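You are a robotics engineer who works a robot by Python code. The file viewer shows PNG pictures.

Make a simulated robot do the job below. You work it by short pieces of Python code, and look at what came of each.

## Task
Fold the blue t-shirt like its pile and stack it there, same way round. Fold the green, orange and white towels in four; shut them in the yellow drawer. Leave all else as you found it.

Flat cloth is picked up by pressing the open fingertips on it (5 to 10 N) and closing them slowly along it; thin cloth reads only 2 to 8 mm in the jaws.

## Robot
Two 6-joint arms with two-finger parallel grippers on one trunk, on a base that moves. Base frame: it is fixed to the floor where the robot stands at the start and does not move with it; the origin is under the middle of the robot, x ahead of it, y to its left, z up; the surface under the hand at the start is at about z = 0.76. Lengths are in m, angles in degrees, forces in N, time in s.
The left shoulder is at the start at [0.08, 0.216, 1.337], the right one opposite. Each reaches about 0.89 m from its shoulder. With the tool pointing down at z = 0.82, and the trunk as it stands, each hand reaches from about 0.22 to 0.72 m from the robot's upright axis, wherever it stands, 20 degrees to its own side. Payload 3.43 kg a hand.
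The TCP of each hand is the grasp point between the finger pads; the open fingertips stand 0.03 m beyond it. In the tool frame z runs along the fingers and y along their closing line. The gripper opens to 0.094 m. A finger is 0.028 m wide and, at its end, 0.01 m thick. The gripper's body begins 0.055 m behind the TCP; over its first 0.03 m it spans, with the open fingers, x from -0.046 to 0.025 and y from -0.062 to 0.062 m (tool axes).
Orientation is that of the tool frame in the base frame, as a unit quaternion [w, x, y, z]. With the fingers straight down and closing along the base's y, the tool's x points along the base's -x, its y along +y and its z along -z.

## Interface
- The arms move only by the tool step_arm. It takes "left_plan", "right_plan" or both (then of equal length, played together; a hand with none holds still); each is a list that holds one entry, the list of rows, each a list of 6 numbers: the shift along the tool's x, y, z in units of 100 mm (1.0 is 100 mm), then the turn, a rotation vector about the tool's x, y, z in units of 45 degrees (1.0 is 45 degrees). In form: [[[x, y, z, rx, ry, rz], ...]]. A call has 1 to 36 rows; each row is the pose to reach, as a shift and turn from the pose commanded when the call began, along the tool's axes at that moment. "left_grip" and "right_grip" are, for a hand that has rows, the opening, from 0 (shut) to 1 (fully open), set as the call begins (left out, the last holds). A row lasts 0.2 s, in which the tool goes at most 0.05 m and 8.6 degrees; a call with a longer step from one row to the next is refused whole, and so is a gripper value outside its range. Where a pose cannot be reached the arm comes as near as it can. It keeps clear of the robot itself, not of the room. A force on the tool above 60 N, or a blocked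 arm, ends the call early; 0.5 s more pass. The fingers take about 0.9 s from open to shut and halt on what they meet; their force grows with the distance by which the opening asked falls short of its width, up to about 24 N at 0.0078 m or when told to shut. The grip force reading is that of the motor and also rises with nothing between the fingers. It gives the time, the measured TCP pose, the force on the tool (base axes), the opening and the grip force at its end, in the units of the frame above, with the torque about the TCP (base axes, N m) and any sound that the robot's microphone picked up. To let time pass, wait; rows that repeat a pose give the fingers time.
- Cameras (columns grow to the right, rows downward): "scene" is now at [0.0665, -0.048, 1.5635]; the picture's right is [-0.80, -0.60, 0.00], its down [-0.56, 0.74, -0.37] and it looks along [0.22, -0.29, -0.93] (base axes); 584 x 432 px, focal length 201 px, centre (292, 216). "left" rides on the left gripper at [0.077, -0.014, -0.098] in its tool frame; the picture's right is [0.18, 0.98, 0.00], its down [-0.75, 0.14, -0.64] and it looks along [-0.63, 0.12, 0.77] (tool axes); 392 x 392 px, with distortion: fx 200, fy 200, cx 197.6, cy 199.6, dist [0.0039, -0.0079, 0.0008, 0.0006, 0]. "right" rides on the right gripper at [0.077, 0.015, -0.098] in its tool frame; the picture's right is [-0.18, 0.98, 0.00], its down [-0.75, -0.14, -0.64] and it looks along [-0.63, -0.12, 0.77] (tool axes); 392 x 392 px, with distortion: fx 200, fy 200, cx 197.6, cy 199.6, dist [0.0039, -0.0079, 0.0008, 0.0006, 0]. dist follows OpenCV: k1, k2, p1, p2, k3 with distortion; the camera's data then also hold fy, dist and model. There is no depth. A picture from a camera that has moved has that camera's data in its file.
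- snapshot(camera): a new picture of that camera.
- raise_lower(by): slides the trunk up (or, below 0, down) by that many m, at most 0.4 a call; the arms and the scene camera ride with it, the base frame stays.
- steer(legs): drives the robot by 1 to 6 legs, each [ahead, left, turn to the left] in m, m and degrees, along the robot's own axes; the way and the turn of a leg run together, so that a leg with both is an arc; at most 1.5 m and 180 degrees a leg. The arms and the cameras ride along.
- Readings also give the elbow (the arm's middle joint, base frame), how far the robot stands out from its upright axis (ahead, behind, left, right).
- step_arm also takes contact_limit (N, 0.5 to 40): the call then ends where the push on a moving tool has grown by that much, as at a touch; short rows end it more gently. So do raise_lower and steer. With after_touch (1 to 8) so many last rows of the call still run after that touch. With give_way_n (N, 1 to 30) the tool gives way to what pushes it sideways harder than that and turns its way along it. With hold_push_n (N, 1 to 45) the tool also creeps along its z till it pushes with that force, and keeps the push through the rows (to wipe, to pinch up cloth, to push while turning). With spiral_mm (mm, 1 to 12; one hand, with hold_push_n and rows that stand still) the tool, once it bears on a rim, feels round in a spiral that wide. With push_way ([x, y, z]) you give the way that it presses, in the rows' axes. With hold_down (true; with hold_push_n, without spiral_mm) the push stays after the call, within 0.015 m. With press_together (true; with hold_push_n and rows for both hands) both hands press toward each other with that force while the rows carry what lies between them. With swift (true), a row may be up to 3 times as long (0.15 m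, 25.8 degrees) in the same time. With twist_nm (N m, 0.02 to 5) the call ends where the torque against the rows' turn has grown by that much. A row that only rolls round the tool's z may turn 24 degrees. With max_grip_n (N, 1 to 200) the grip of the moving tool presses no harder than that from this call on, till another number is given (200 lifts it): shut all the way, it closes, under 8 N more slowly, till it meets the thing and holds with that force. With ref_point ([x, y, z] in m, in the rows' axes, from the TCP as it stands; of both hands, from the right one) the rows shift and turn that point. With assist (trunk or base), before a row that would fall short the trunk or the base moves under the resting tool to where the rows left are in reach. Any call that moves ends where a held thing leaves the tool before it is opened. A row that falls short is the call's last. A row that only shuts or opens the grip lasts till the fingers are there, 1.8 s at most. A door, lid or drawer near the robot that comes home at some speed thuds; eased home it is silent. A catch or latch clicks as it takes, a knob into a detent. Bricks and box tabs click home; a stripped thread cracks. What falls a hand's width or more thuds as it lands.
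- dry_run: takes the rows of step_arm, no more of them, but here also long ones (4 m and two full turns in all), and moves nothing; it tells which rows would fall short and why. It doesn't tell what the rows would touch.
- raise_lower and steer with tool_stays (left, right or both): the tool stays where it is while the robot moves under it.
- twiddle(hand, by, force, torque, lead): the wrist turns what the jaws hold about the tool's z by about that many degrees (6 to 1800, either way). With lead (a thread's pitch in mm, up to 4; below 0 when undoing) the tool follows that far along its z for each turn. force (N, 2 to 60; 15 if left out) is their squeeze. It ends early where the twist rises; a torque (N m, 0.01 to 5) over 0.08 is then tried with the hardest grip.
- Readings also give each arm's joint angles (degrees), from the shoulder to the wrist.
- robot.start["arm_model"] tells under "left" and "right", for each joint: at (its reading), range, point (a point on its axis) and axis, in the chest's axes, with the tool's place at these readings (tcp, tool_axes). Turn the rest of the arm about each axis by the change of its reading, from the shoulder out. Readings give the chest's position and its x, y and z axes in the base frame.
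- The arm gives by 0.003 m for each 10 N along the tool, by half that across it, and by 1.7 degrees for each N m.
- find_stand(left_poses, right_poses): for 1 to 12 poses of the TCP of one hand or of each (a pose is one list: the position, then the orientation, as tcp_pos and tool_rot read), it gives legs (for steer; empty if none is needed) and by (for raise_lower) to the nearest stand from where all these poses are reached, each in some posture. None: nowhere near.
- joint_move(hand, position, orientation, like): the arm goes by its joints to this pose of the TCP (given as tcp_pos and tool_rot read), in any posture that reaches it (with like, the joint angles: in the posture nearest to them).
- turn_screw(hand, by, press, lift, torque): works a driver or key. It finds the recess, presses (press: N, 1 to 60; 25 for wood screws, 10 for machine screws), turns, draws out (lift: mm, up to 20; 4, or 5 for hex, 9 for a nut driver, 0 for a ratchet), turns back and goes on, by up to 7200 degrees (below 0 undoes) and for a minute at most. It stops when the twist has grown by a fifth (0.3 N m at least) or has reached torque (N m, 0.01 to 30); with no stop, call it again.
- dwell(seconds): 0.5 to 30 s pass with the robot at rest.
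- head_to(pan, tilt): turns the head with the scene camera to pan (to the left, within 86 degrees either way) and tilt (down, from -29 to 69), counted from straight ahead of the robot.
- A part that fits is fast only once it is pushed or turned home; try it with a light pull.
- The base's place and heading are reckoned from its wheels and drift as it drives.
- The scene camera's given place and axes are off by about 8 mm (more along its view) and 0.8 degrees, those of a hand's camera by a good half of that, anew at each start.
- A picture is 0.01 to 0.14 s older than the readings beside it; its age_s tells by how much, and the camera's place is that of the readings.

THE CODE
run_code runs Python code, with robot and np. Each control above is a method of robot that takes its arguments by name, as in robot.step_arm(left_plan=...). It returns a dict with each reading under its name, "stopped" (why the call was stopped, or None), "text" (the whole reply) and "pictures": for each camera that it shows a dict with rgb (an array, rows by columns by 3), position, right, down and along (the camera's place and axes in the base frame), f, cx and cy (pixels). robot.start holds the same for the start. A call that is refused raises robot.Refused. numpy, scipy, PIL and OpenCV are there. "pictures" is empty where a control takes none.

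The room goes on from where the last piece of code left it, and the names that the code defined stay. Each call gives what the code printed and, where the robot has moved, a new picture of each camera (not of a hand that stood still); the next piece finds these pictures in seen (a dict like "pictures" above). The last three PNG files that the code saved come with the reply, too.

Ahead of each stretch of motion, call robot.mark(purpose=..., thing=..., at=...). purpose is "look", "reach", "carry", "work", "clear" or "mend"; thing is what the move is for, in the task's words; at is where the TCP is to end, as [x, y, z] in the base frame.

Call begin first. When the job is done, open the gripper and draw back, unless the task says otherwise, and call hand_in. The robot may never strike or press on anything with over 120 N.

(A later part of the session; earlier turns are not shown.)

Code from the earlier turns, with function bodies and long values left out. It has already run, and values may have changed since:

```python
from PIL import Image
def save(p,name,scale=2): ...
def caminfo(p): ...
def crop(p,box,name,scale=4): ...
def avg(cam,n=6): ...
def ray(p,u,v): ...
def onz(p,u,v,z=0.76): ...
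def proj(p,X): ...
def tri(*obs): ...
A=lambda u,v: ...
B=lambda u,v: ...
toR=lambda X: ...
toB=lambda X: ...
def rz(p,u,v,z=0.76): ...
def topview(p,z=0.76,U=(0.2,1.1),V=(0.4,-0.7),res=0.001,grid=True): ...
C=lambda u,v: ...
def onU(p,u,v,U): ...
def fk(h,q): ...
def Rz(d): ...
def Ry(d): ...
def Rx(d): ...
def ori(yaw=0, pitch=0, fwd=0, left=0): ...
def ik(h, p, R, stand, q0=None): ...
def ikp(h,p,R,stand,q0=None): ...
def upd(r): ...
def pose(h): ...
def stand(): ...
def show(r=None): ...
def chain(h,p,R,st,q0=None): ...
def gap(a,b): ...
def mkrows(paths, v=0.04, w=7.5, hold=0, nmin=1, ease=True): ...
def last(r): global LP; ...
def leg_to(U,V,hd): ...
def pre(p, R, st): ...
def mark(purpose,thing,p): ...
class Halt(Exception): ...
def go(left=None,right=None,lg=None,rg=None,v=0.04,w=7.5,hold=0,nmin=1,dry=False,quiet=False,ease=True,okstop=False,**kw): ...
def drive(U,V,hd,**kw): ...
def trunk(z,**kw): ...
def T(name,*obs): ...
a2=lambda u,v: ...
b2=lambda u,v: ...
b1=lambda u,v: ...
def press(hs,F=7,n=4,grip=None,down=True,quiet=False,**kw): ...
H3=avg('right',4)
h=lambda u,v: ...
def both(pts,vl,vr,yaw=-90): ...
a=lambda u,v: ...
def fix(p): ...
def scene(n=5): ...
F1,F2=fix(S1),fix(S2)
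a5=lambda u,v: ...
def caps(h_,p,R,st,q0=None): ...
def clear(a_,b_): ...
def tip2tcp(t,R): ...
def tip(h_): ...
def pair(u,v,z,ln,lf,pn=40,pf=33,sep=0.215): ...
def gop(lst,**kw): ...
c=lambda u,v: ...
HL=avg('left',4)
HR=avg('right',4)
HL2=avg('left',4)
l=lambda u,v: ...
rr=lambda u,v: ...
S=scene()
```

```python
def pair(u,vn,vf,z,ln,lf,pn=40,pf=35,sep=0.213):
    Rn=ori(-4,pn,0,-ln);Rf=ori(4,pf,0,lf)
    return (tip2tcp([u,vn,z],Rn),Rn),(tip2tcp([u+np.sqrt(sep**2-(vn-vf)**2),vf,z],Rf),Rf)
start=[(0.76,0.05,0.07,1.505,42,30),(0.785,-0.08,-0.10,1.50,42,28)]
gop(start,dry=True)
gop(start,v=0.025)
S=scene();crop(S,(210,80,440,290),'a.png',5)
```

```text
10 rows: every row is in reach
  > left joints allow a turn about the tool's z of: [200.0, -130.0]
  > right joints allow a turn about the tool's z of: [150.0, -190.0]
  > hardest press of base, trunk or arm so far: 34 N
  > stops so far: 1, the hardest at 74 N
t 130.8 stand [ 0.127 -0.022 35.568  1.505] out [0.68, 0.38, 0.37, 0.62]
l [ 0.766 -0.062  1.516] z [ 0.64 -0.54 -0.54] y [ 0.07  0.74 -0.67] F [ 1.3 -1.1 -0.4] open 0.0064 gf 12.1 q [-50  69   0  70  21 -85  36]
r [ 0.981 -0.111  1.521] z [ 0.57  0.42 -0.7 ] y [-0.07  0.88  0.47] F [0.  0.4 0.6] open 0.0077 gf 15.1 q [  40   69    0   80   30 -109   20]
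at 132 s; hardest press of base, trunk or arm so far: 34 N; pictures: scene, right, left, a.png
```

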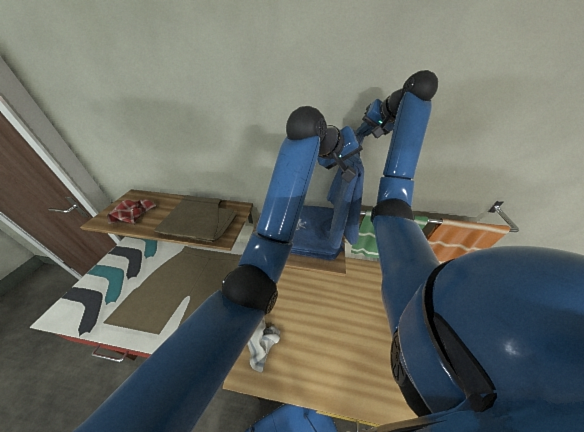

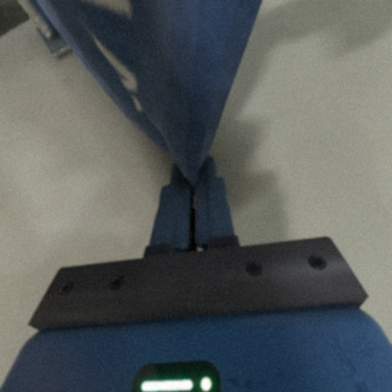

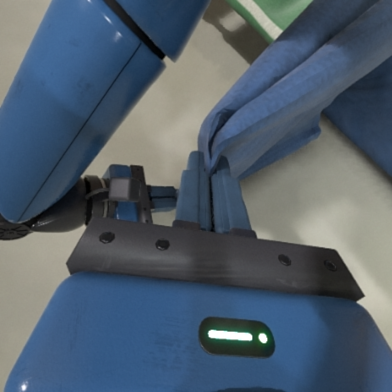

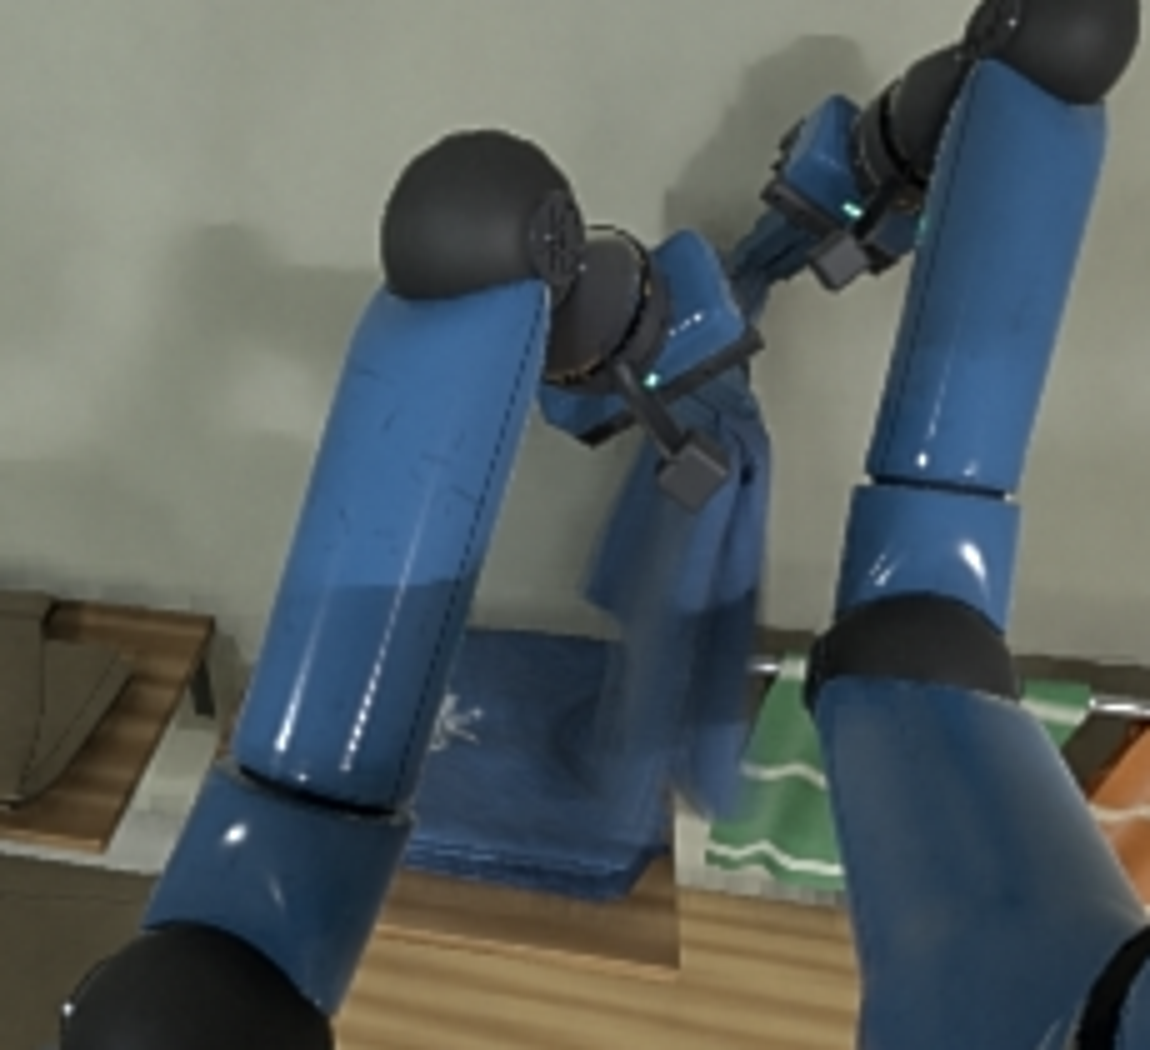

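```python
S=scene(3);crop(S,(250,130,420,290),'b.png',6)
path1=[(0.785,-0.082,-0.10,1.462,42,27),(0.786,-0.02,-0.035,1.40,43,22),(0.787,0.07,0.063,1.305,44,13)]
path2=[(0.787,0.14,0.137,1.235,44,5),(0.787,0.185,0.185,1.19,44,0),(0.787,0.205,0.205,1.172,44,0)]
gop(path1+path2,dry=True,v=0.03)
gop(path1,v=0.016)
S=scene(3);crop(S,(200,130,420,300),'a.png',5)
```

```text
17 rows: every row is in reach
  > left joints allow a turn about the tool's z of: [190.0, -150.0]
  > right joints allow a turn about the tool's z of: [150.0, -190.0]
  > hardest press of base, trunk or arm so far: 34 N
  > stops so far: 1, the hardest at 74 N
t 137.5 stand [ 0.127 -0.023 35.563  1.505] out [0.78, 0.38, 0.37, 0.48]
l [0.768 0.086 1.32 ] z [ 0.64 -0.56 -0.52] y [ 0.07  0.72 -0.69] F [ 0.7 -0.1 -1.1] open 0.0064 gf 11.3 q [-35  46   0  78  36 -76  20]
r [0.982 0.055 1.328] z [ 0.57  0.23 -0.79] y [-0.07  0.97  0.22] F [ 1.1 -1.5  1.4] open 0.0077 gf 14.4 q [ 19  52   0  79   3 -94  17]
at 138 s; hardest press of base, trunk or arm so far: 34 N; pictures: scene, right, left, b.png, a.png
```

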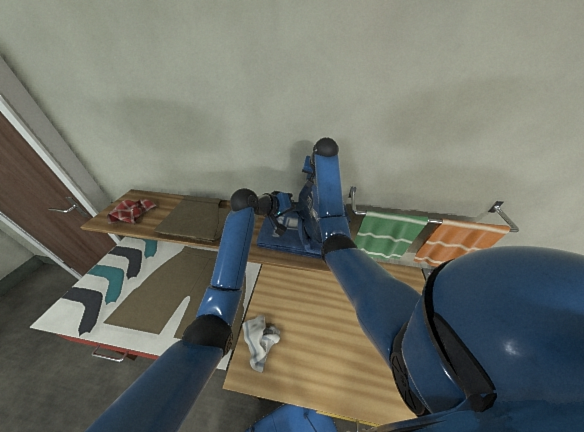

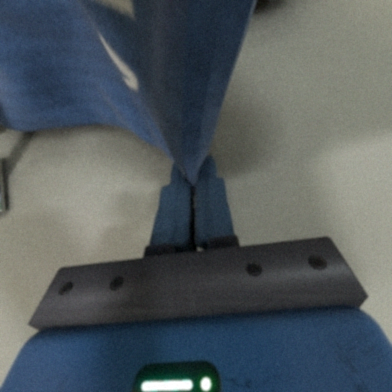

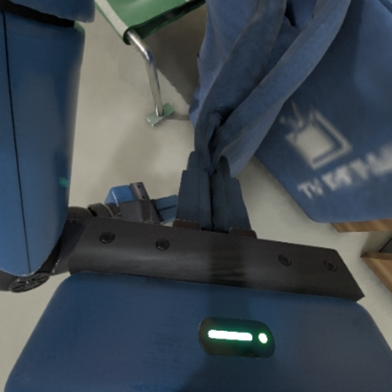

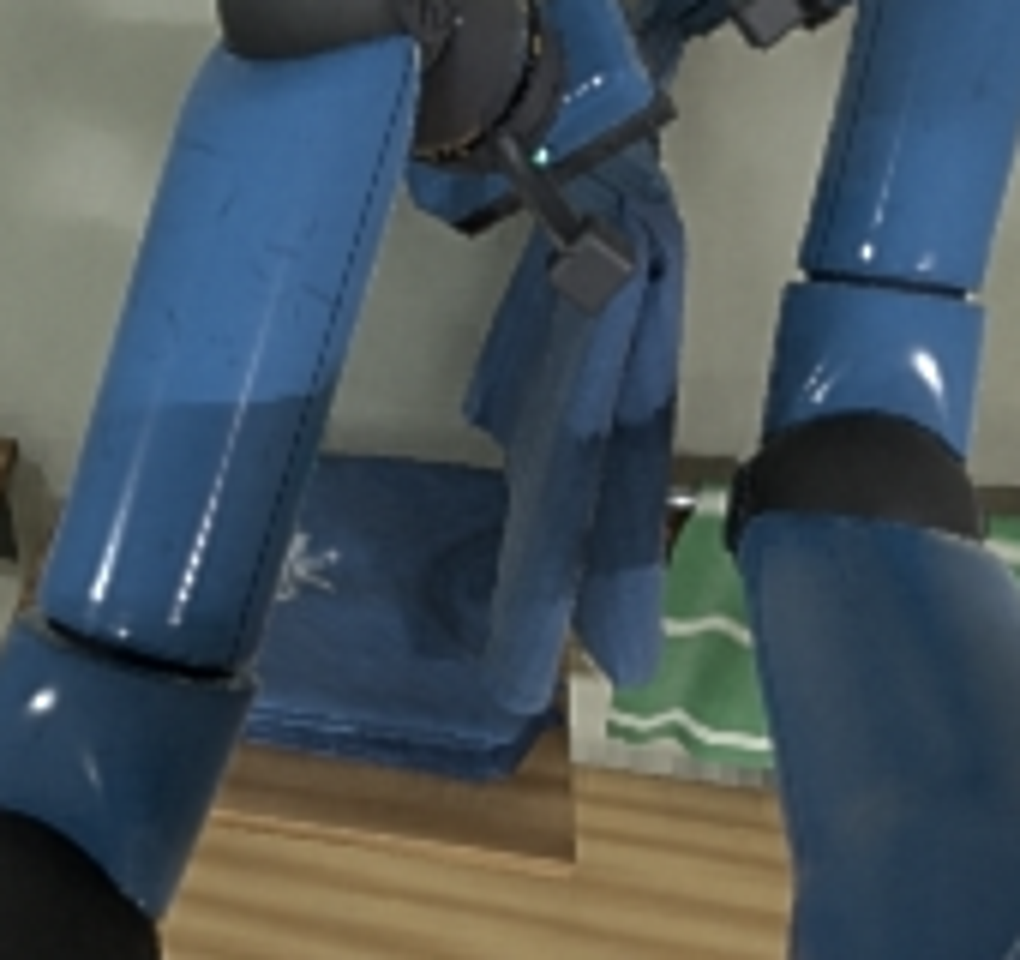

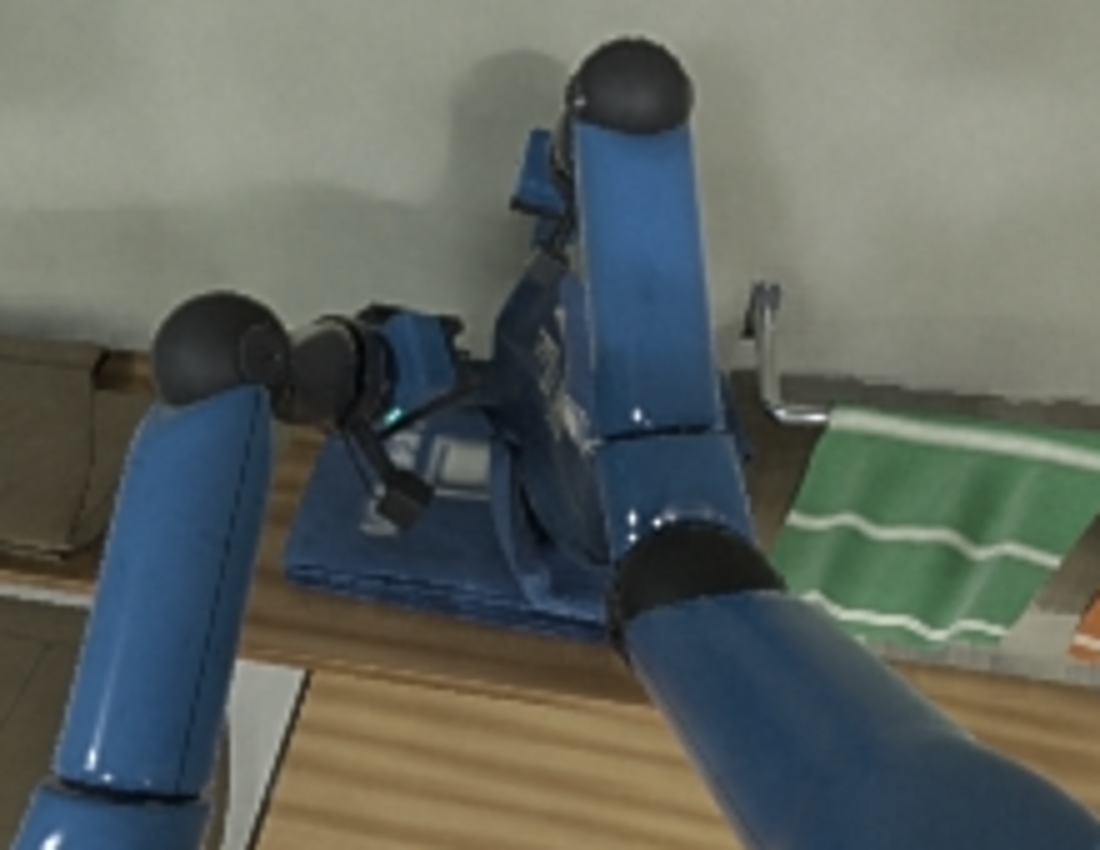

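```python
gop(path2,v=0.016)
S=scene(4);crop(S,(200,150,400,300),'a.png',6)
Image.fromarray(topview(S,1.145,U=(0.62,1.12),V=(0.35,-0.25),res=0.0005)).save('c.png')
```

```text
> left joints allow a turn about the tool's z of: [160.0, -170.0]
  > right joints allow a turn about the tool's z of: [140.0, -200.0]
  > hardest press of base, trunk or arm so far: 34 N
  > stops so far: 1, the hardest at 74 N
t 142.0 stand [ 0.127 -0.023 35.563  1.505] out [0.86, 0.38, 0.37, 0.35]
l [0.769 0.222 1.187] z [ 0.64 -0.56 -0.52] y [ 0.07  0.72 -0.69] F [-0.2 -2.1 -1.1] open 0.0064 gf 11.7 q [-22  42   0  61  49 -68  -5]
r [0.985 0.203 1.196] z [ 0.58  0.04 -0.82] y [-0.07  1.   -0.  ] F [-0.4 -0.9  1.5] open 0.0077 gf 14.3 q [  3  59   0  40 -17 -68  31]
at 143 s; hardest press of base, trunk or arm so far: 34 N; pictures: scene, right, left, a.png, c.png
```

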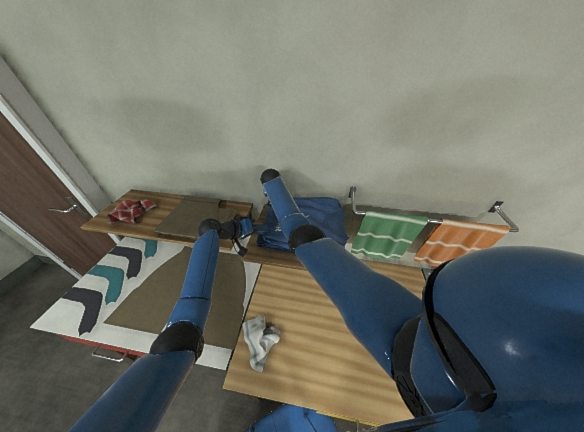

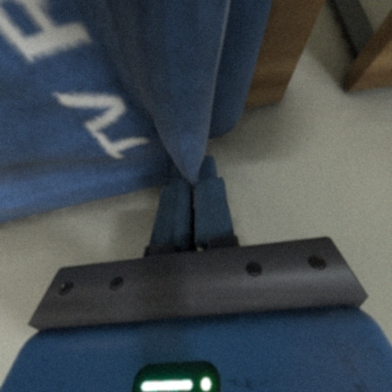

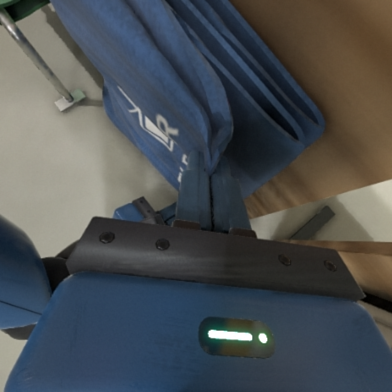

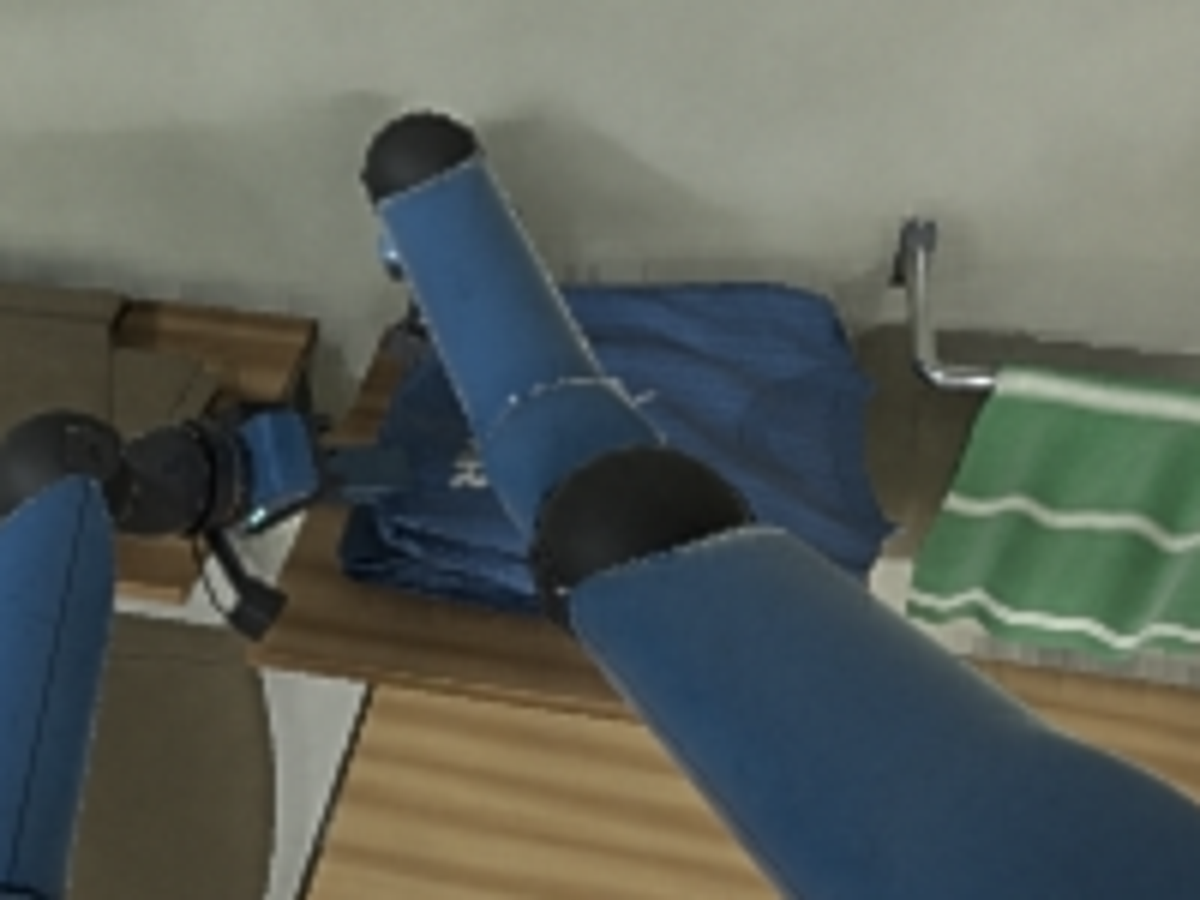

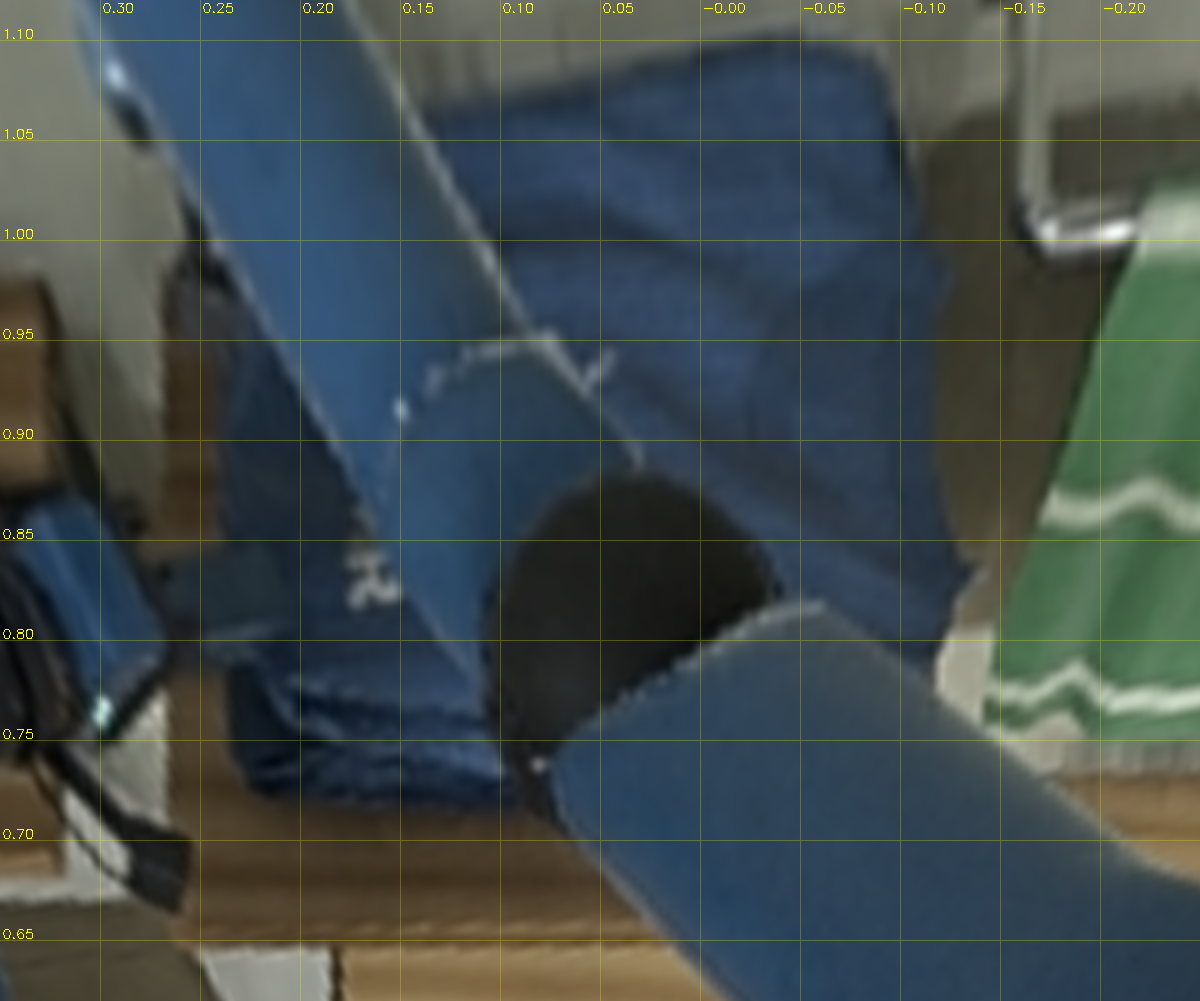

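```python
HL3=avg('left',4);HR3=avg('right',4)
def rot180(p,name,box=(0,0,392,392),s=3,gain=1.5):
    im=Image.fromarray(np.clip(np.asarray(p['rgb'],float)*gain,0,255).astype(np.uint8)).crop(box);im=im.resize((im.width*s,im.height*s),Image.BICUBIC);im.save(name)
rot180(HL3,'a.png',(0,0,392,260),3);rot180(HR3,'b.png',(0,0,392,260),3,1.8)
T('far shoulder',(S,200+820/6,150+293/6),(HL3,104,85))
T('pile near fold corner',(S,200+345/6,150+545/6),(HL3,303,143))
print([rz(HL3,*uv,1.125)[:2] for uv in [(303,143),(250,196)]],[rz(HR3,*uv,1.125)[:2] for uv in [(240,120),(268,30),(215,138)]])
print([rz(HR3,*uv,1.085)[:2] for uv in [(283,100),(250,108),(325,5)]])
```

```text
far shoulder [ 1.033 -0.091  1.163] [0.0238, 0.0238]
pile near fold corner [0.776 0.24  1.104] [0.0044, 0.0044]
[array([0.7461, 0.2369]), array([0.8569, 0.248 ])] [array([1.0152, 0.2443]), array([0.9436, 0.25  ]), array([1.0379, 0.2228])]
[array([1.0483, 0.2998]), array([1.0535, 0.266 ]), array([0.9629, 0.2996])]
at 147 s; hardest press of base, trunk or arm so far: 34 N; pictures: a.png, b.png
```

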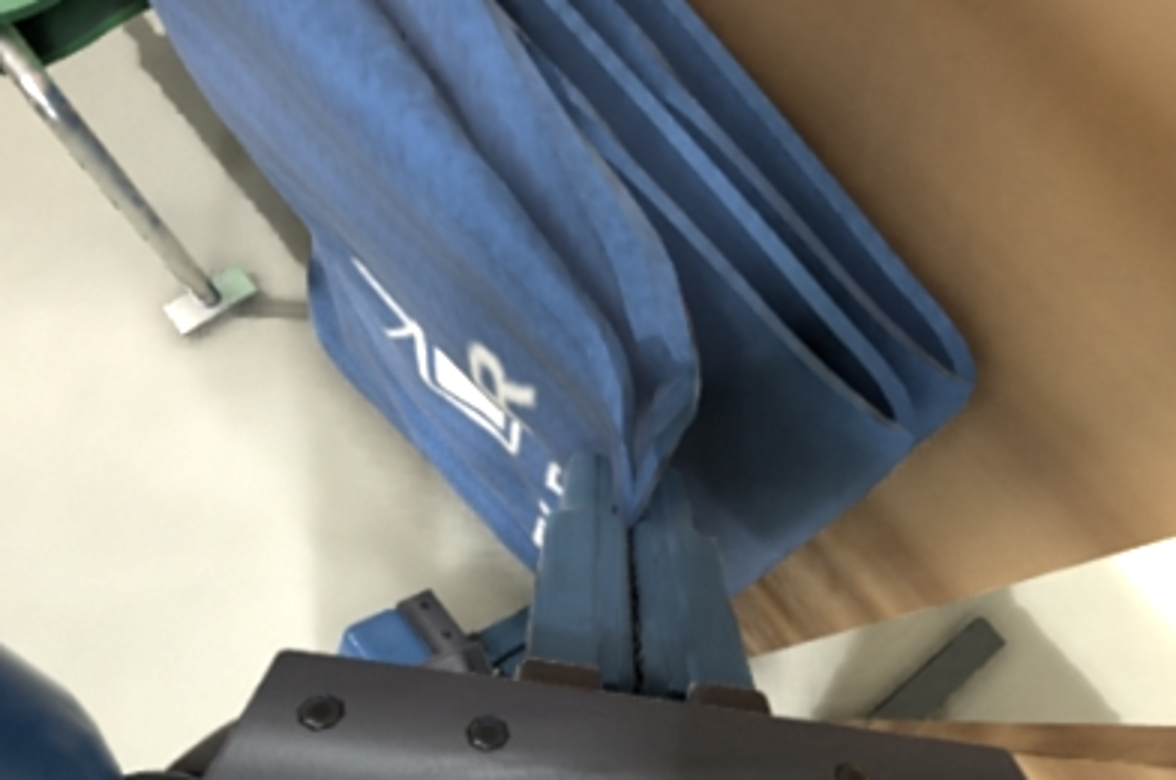

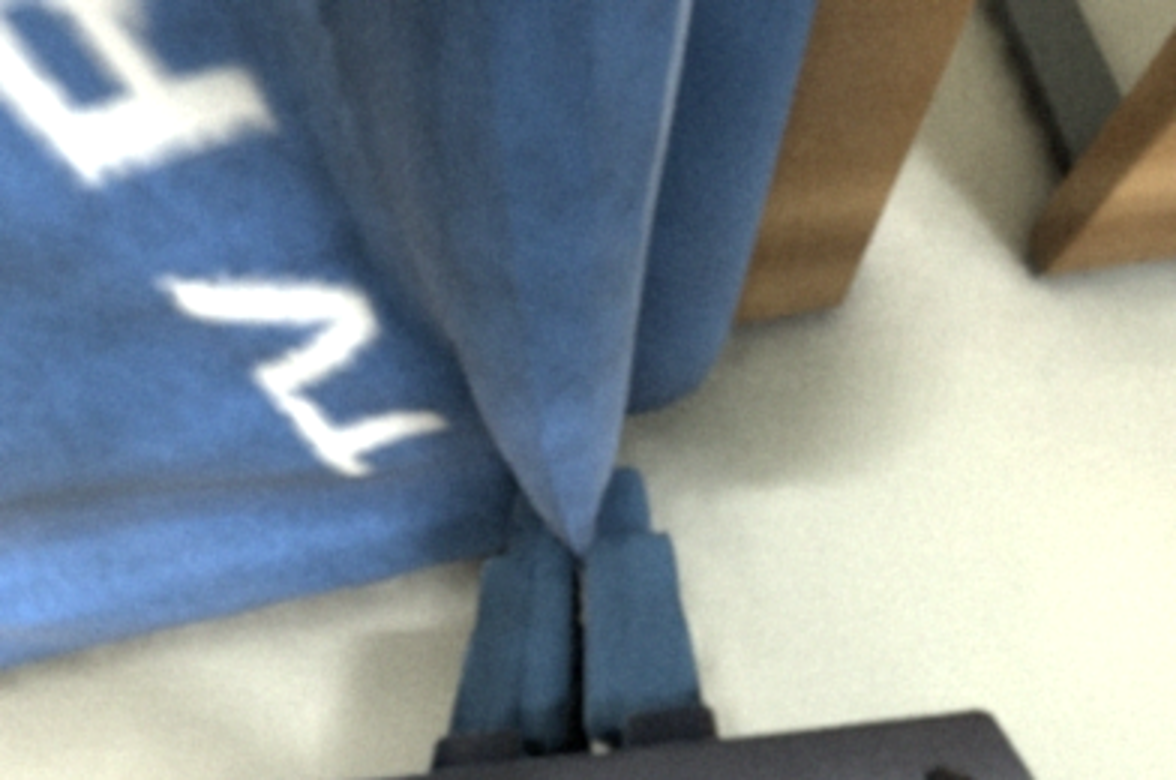

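```python
gop([(0.787,0.218,0.22,1.158,44,0),(0.787,0.224,0.227,1.149,44,-3)],v=0.01)
mark('clear','blue t-shirt',[0.85,0.22,1.28])
pl,Rl=pose('left');pr,Rr=pose('right')
go(left=[(pl+[0,0.004,0.002],Rl)],right=[(pr+[0,0.004,0.003],Rr)],lg=0.33,rg=0.36,nmin=4,quiet=True)
go(left=[(pl+[-0.025,0.035,0.035],Rl),([0.60,0.30,1.25],ori(-4,35,0,-30))],right=[(pr+[-0.02,0.012,0.05],Rr),([0.80,0.10,1.30],ori(4,40))],v=0.03)
```

```text
> left joints allow a turn about the tool's z of: [160.0, -180.0]
  > right joints allow a turn about the tool's z of: [130.0, -210.0]
  > hardest press of base, trunk or arm so far: 34 N
  > stops so far: 1, the hardest at 74 N
t 150.6 stand [ 0.125 -0.025 35.525  1.506] out [0.87, 0.38, 0.37, 0.34]
l [0.767 0.237 1.169] z [ 0.64 -0.58 -0.51] y [ 0.08  0.71 -0.7 ] F [-0.3 -8.2  4.2] open 0.0067 gf 12.5 q [-20  43   0  56  52 -67 -10]
r [0.982 0.222 1.18 ] z [ 0.57  0.   -0.82] y [-0.07  1.   -0.05] F [ 1.6 -4.1  7. ] open 0.0078 gf 15.5 q [  1  71   0  12 -23 -55  38]
  > left joints allow a turn about the tool's z of: [170.0, -170.0]
  > right joints allow a turn about the tool's z of: [150.0, -190.0]
  > hardest press of base, trunk or arm so far: 34 N
  > stops so far: 1, the hardest at 74 N
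t 156.7 stand [ 0.126 -0.023 35.563  1.505] out [0.66, 0.38, 0.37, 0.34]
l [0.6   0.302 1.247] z [ 0.56 -0.43 -0.71] y [ 0.06  0.87 -0.48] F [ 0.2 -1.1  0.4] open 0.0307 gf 0.1 q [ -11   28    0  105   40 -104    2]
r [0.802 0.103 1.299] z [ 0.64  0.04 -0.77] y [-0.07  1.   -0.  ] F [0.8 0.6 1.2] open 0.0338 gf 0.1 q [   1   32    0  114  -20 -109   18]
at 157 s; hardest press of base, trunk or arm so far: 34 N; pictures: scene, right, left
```

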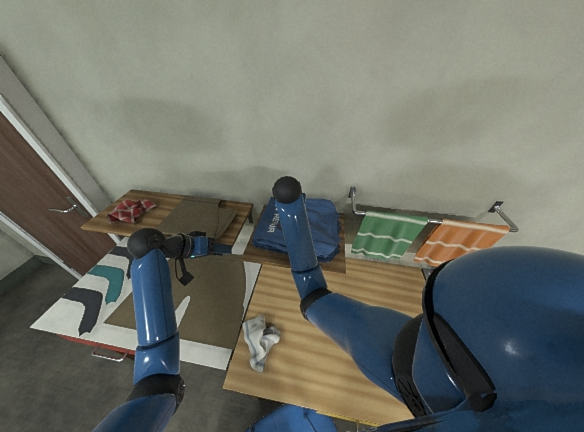

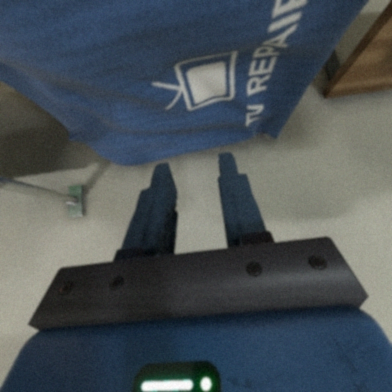

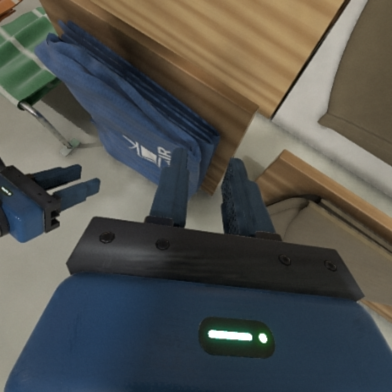

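```python
HL4=avg('left',4);HR4=avg('right',5)
rot180(HL4,'a.png',(10,0,260,220),5,1.4);rot180(HR4,'b.png',(0,0,392,230),3,1.7)
Image.fromarray(np.clip(topview(HR4,1.16,U=(0.7,1.15),V=(0.35,-0.25),res=0.0005)*1.5,0,255).astype(np.uint8)).save('c.png')
```

```text
at 157 s; hardest press of base, trunk or arm so far: 34 N; pictures: a.png, b.png, c.png
```

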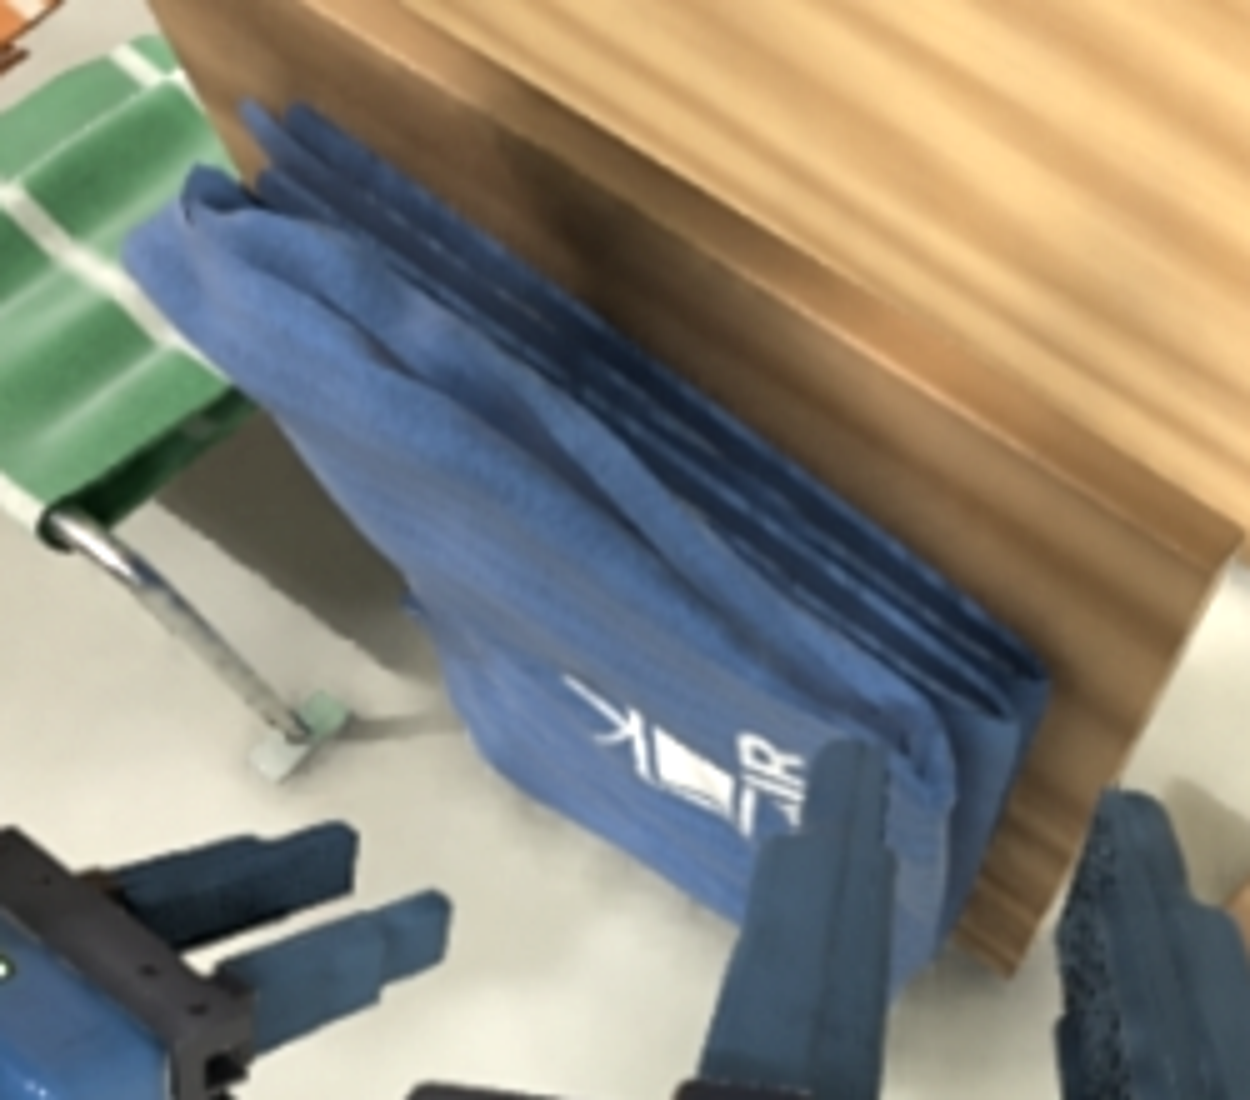

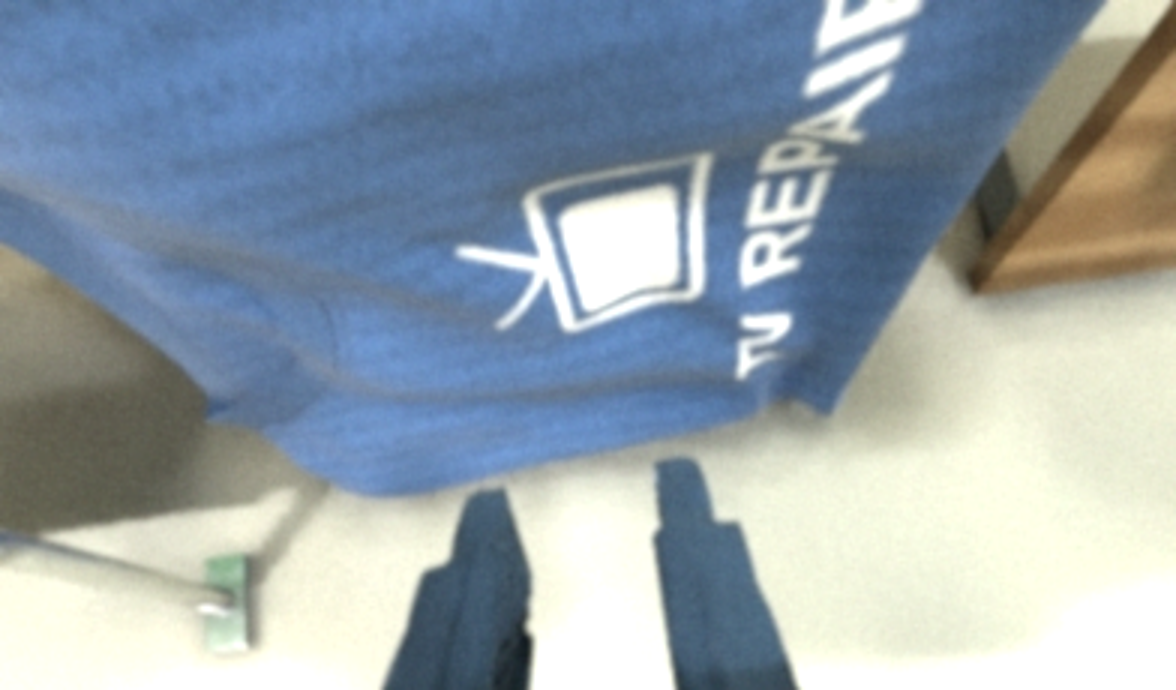

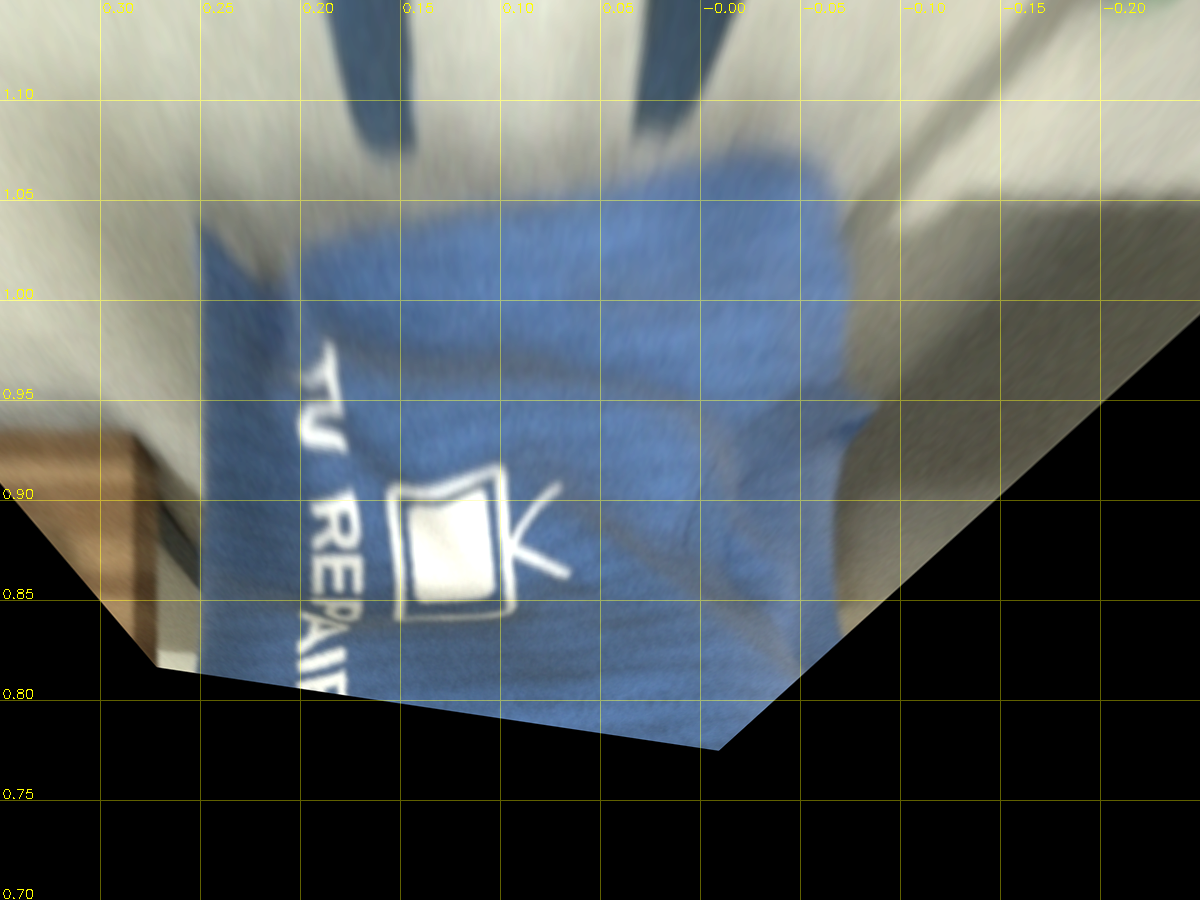

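```python
S6=scene(8);rot180(S6,'a.png',(335,180,525,285),6,1.4)
rot180(HL,'b.png',(115,50,230,190),7,1.2)
rot180(H3,'c.png',(65,85,285,265),5,1.2)
```

```text
at 157 s; hardest press of base, trunk or arm so far: 34 N; pictures: a.png, b.png, c.png
```

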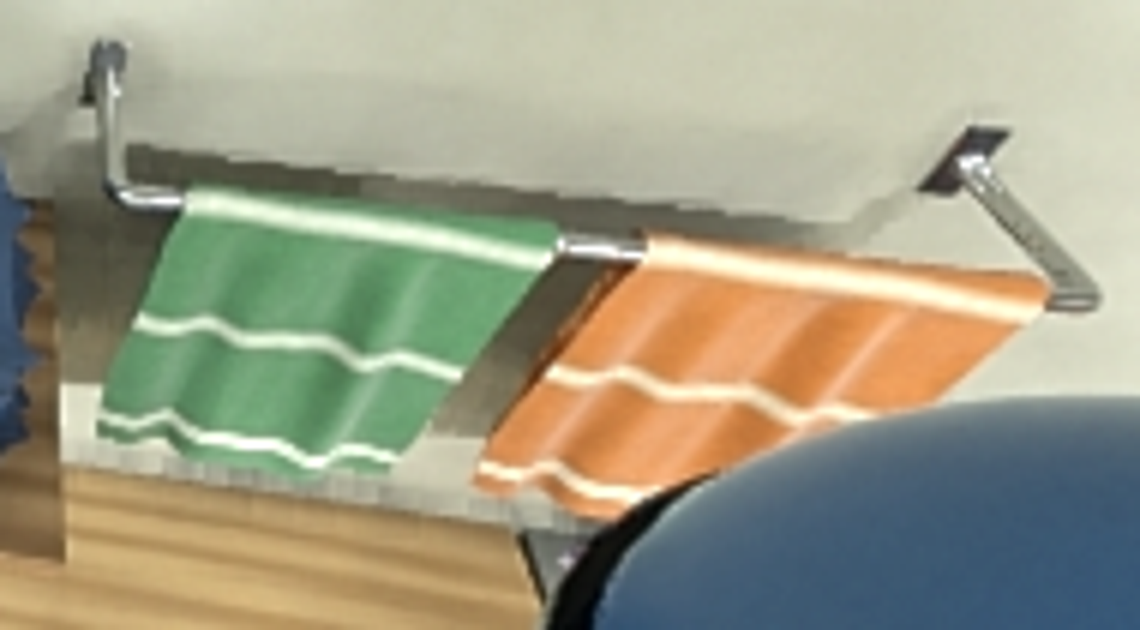

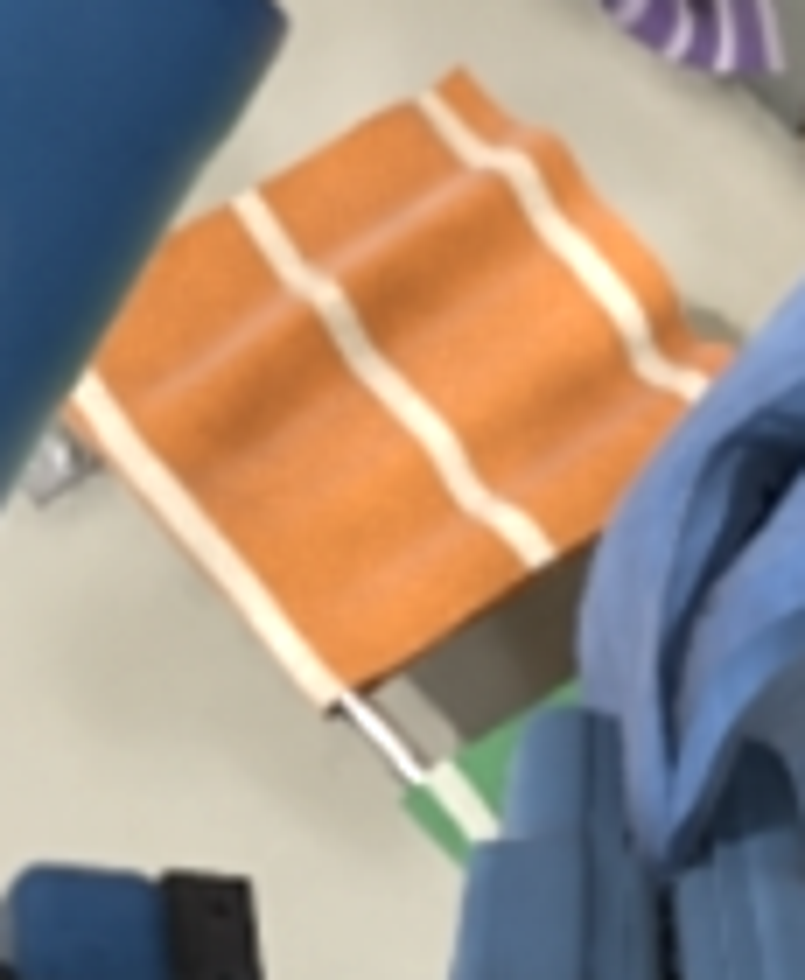

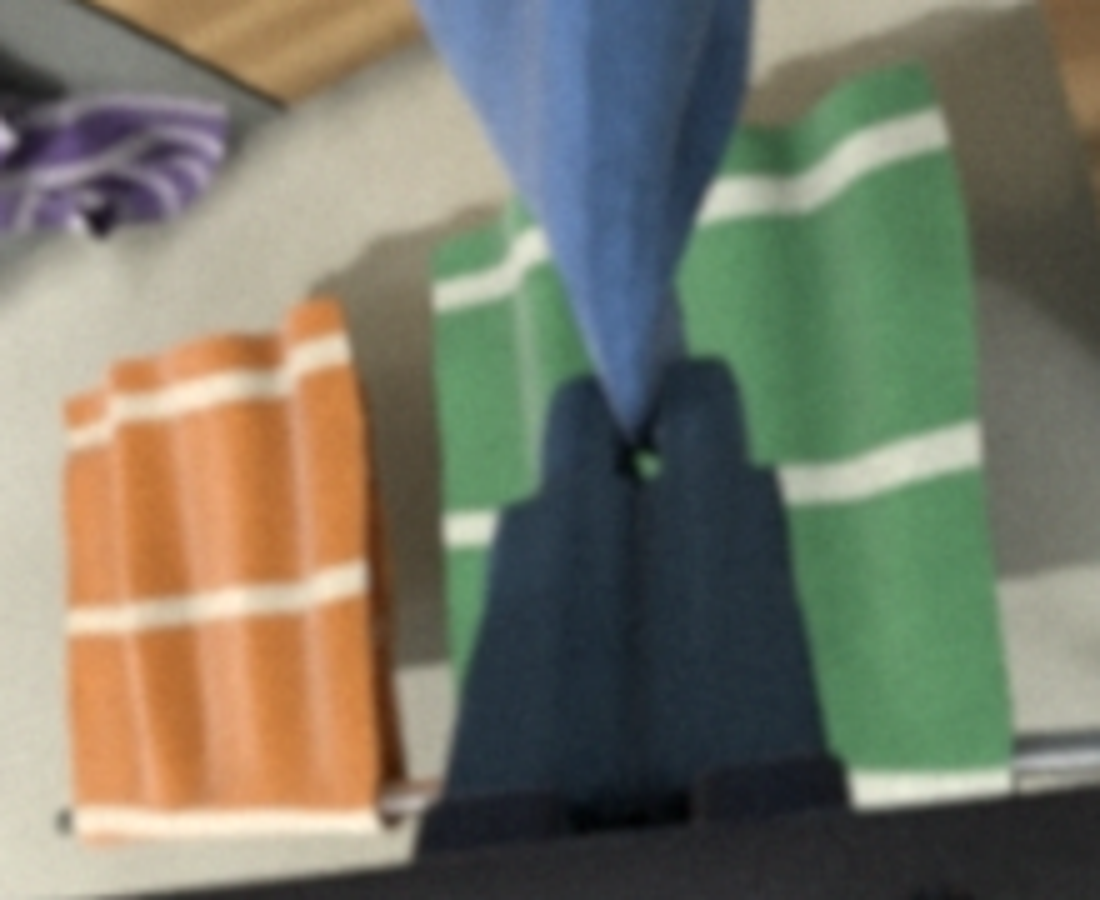

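```python
rot180(HL4,'a.png',(0,0,110,150),8,1.6)
for n,p in [('g stripe bot',(F2,*b2(104,521),H3,65+945/5,85+128/5)),('g stripe mid',(F2,*b2(128,383),H3,65+980/5,85+440/5))]:
    T(n,p[:3],p[3:])
for U in (0.87,0.885):
    print(U,[onU(S6,335+u/6,180+v/6,U)[1:].round(3).tolist() for u,v in [(188,188),(135,322),(100,415),(97,433),(558,228),(550,262),(463,376),(394,460),(646,233),(548,372),(477,466),(473,490),(1047,278)]])
```

```text
g stripe bot [ 0.893 -0.191  1.012] [0.0017, 0.0017]
g stripe mid [ 0.886 -0.194  1.125] [0.0014, 0.0014]
0.87 [[-0.181, 1.265], [-0.176, 1.138], [-0.173, 1.033], [-0.175, 1.011], [-0.402, 1.268], [-0.409, 1.24], [-0.401, 1.127], [-0.39, 1.029], [-0.45, 1.272], [-0.45, 1.142], [-0.446, 1.035], [-0.454, 1.007], [-0.668, 1.273]]
0.885 [[-0.185, 1.253], [-0.18, 1.123], [-0.177, 1.015], [-0.179, 0.993], [-0.411, 1.256], [-0.419, 1.227], [-0.41, 1.112], [-0.399, 1.011], [-0.461, 1.26], [-0.46, 1.127], [-0.457, 1.018], [-0.465, 0.989], [-0.684, 1.261]]
at 157 s; hardest press of base, trunk or arm so far: 34 N; pictures: a.png
```

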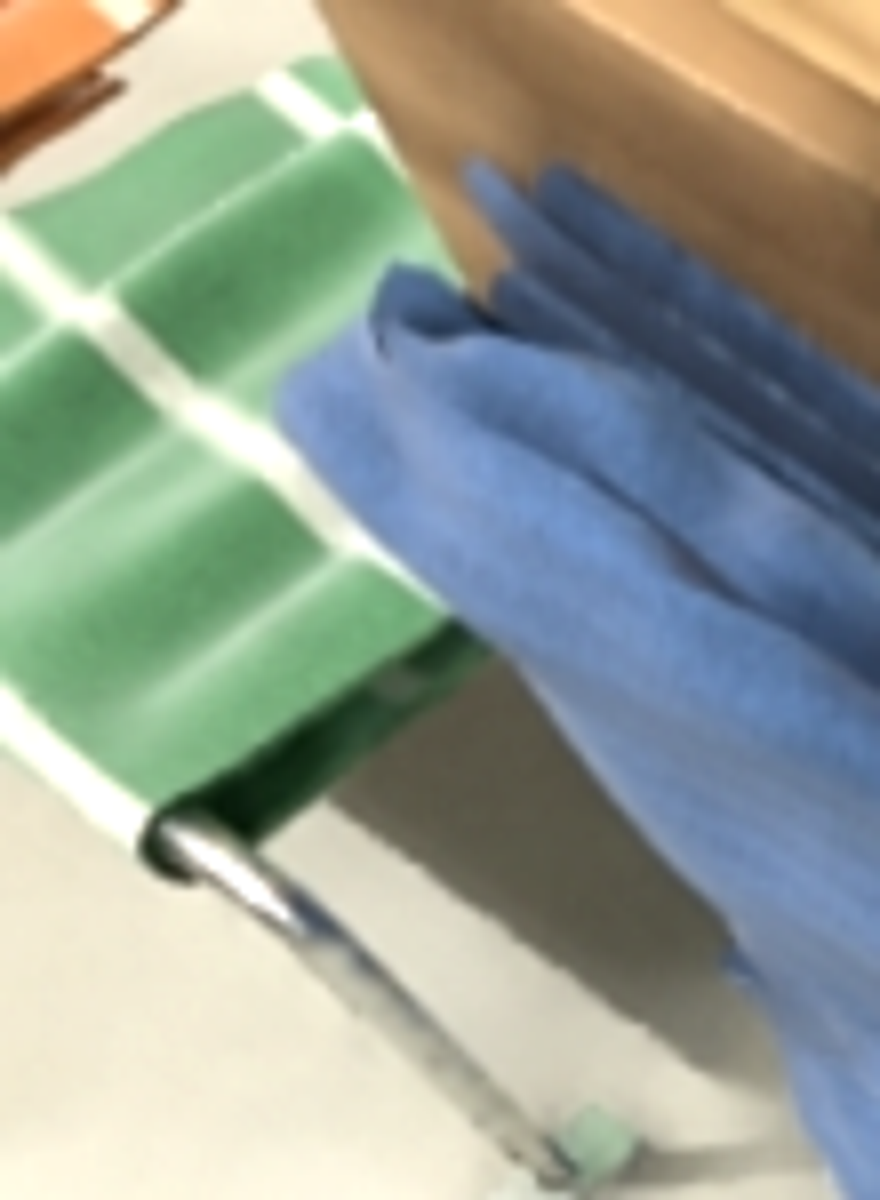

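```python
mark('reach','white towel',[0.45,0.16,0.95])
drive(-0.04,0.08,0)
upd(robot.head_to(pan=0,tilt=50))
S7=scene(8);rot180(S7,'a.png',(220,110,400,260),6,1.3)
```

```text
> hardest press of base, trunk or arm so far: 34 N
  > stops so far: 1, the hardest at 74 N
t 159.3 stand [-0.043  0.086  0.228  1.505] out [0.66, 0.4, 0.34, 0.35]
l [0.531 0.078 1.247] z [ 0.21 -0.68 -0.7 ] y [ 0.55  0.68 -0.49] F [ 0.7 -1.   0.9] open 0.0307 gf 0.1 q [ -11   28    0  105   40 -104    2]
r [ 0.581 -0.202  1.3  ] z [ 0.55 -0.33 -0.77] y [ 0.52  0.85 -0.  ] F [ 0.7 -1.1  0.4] open 0.0338 gf 0.0 q [   1   32    0  114  -20 -109   18]
at 161 s; hardest press of base, trunk or arm so far: 34 N; pictures: scene, right, left, a.png
```

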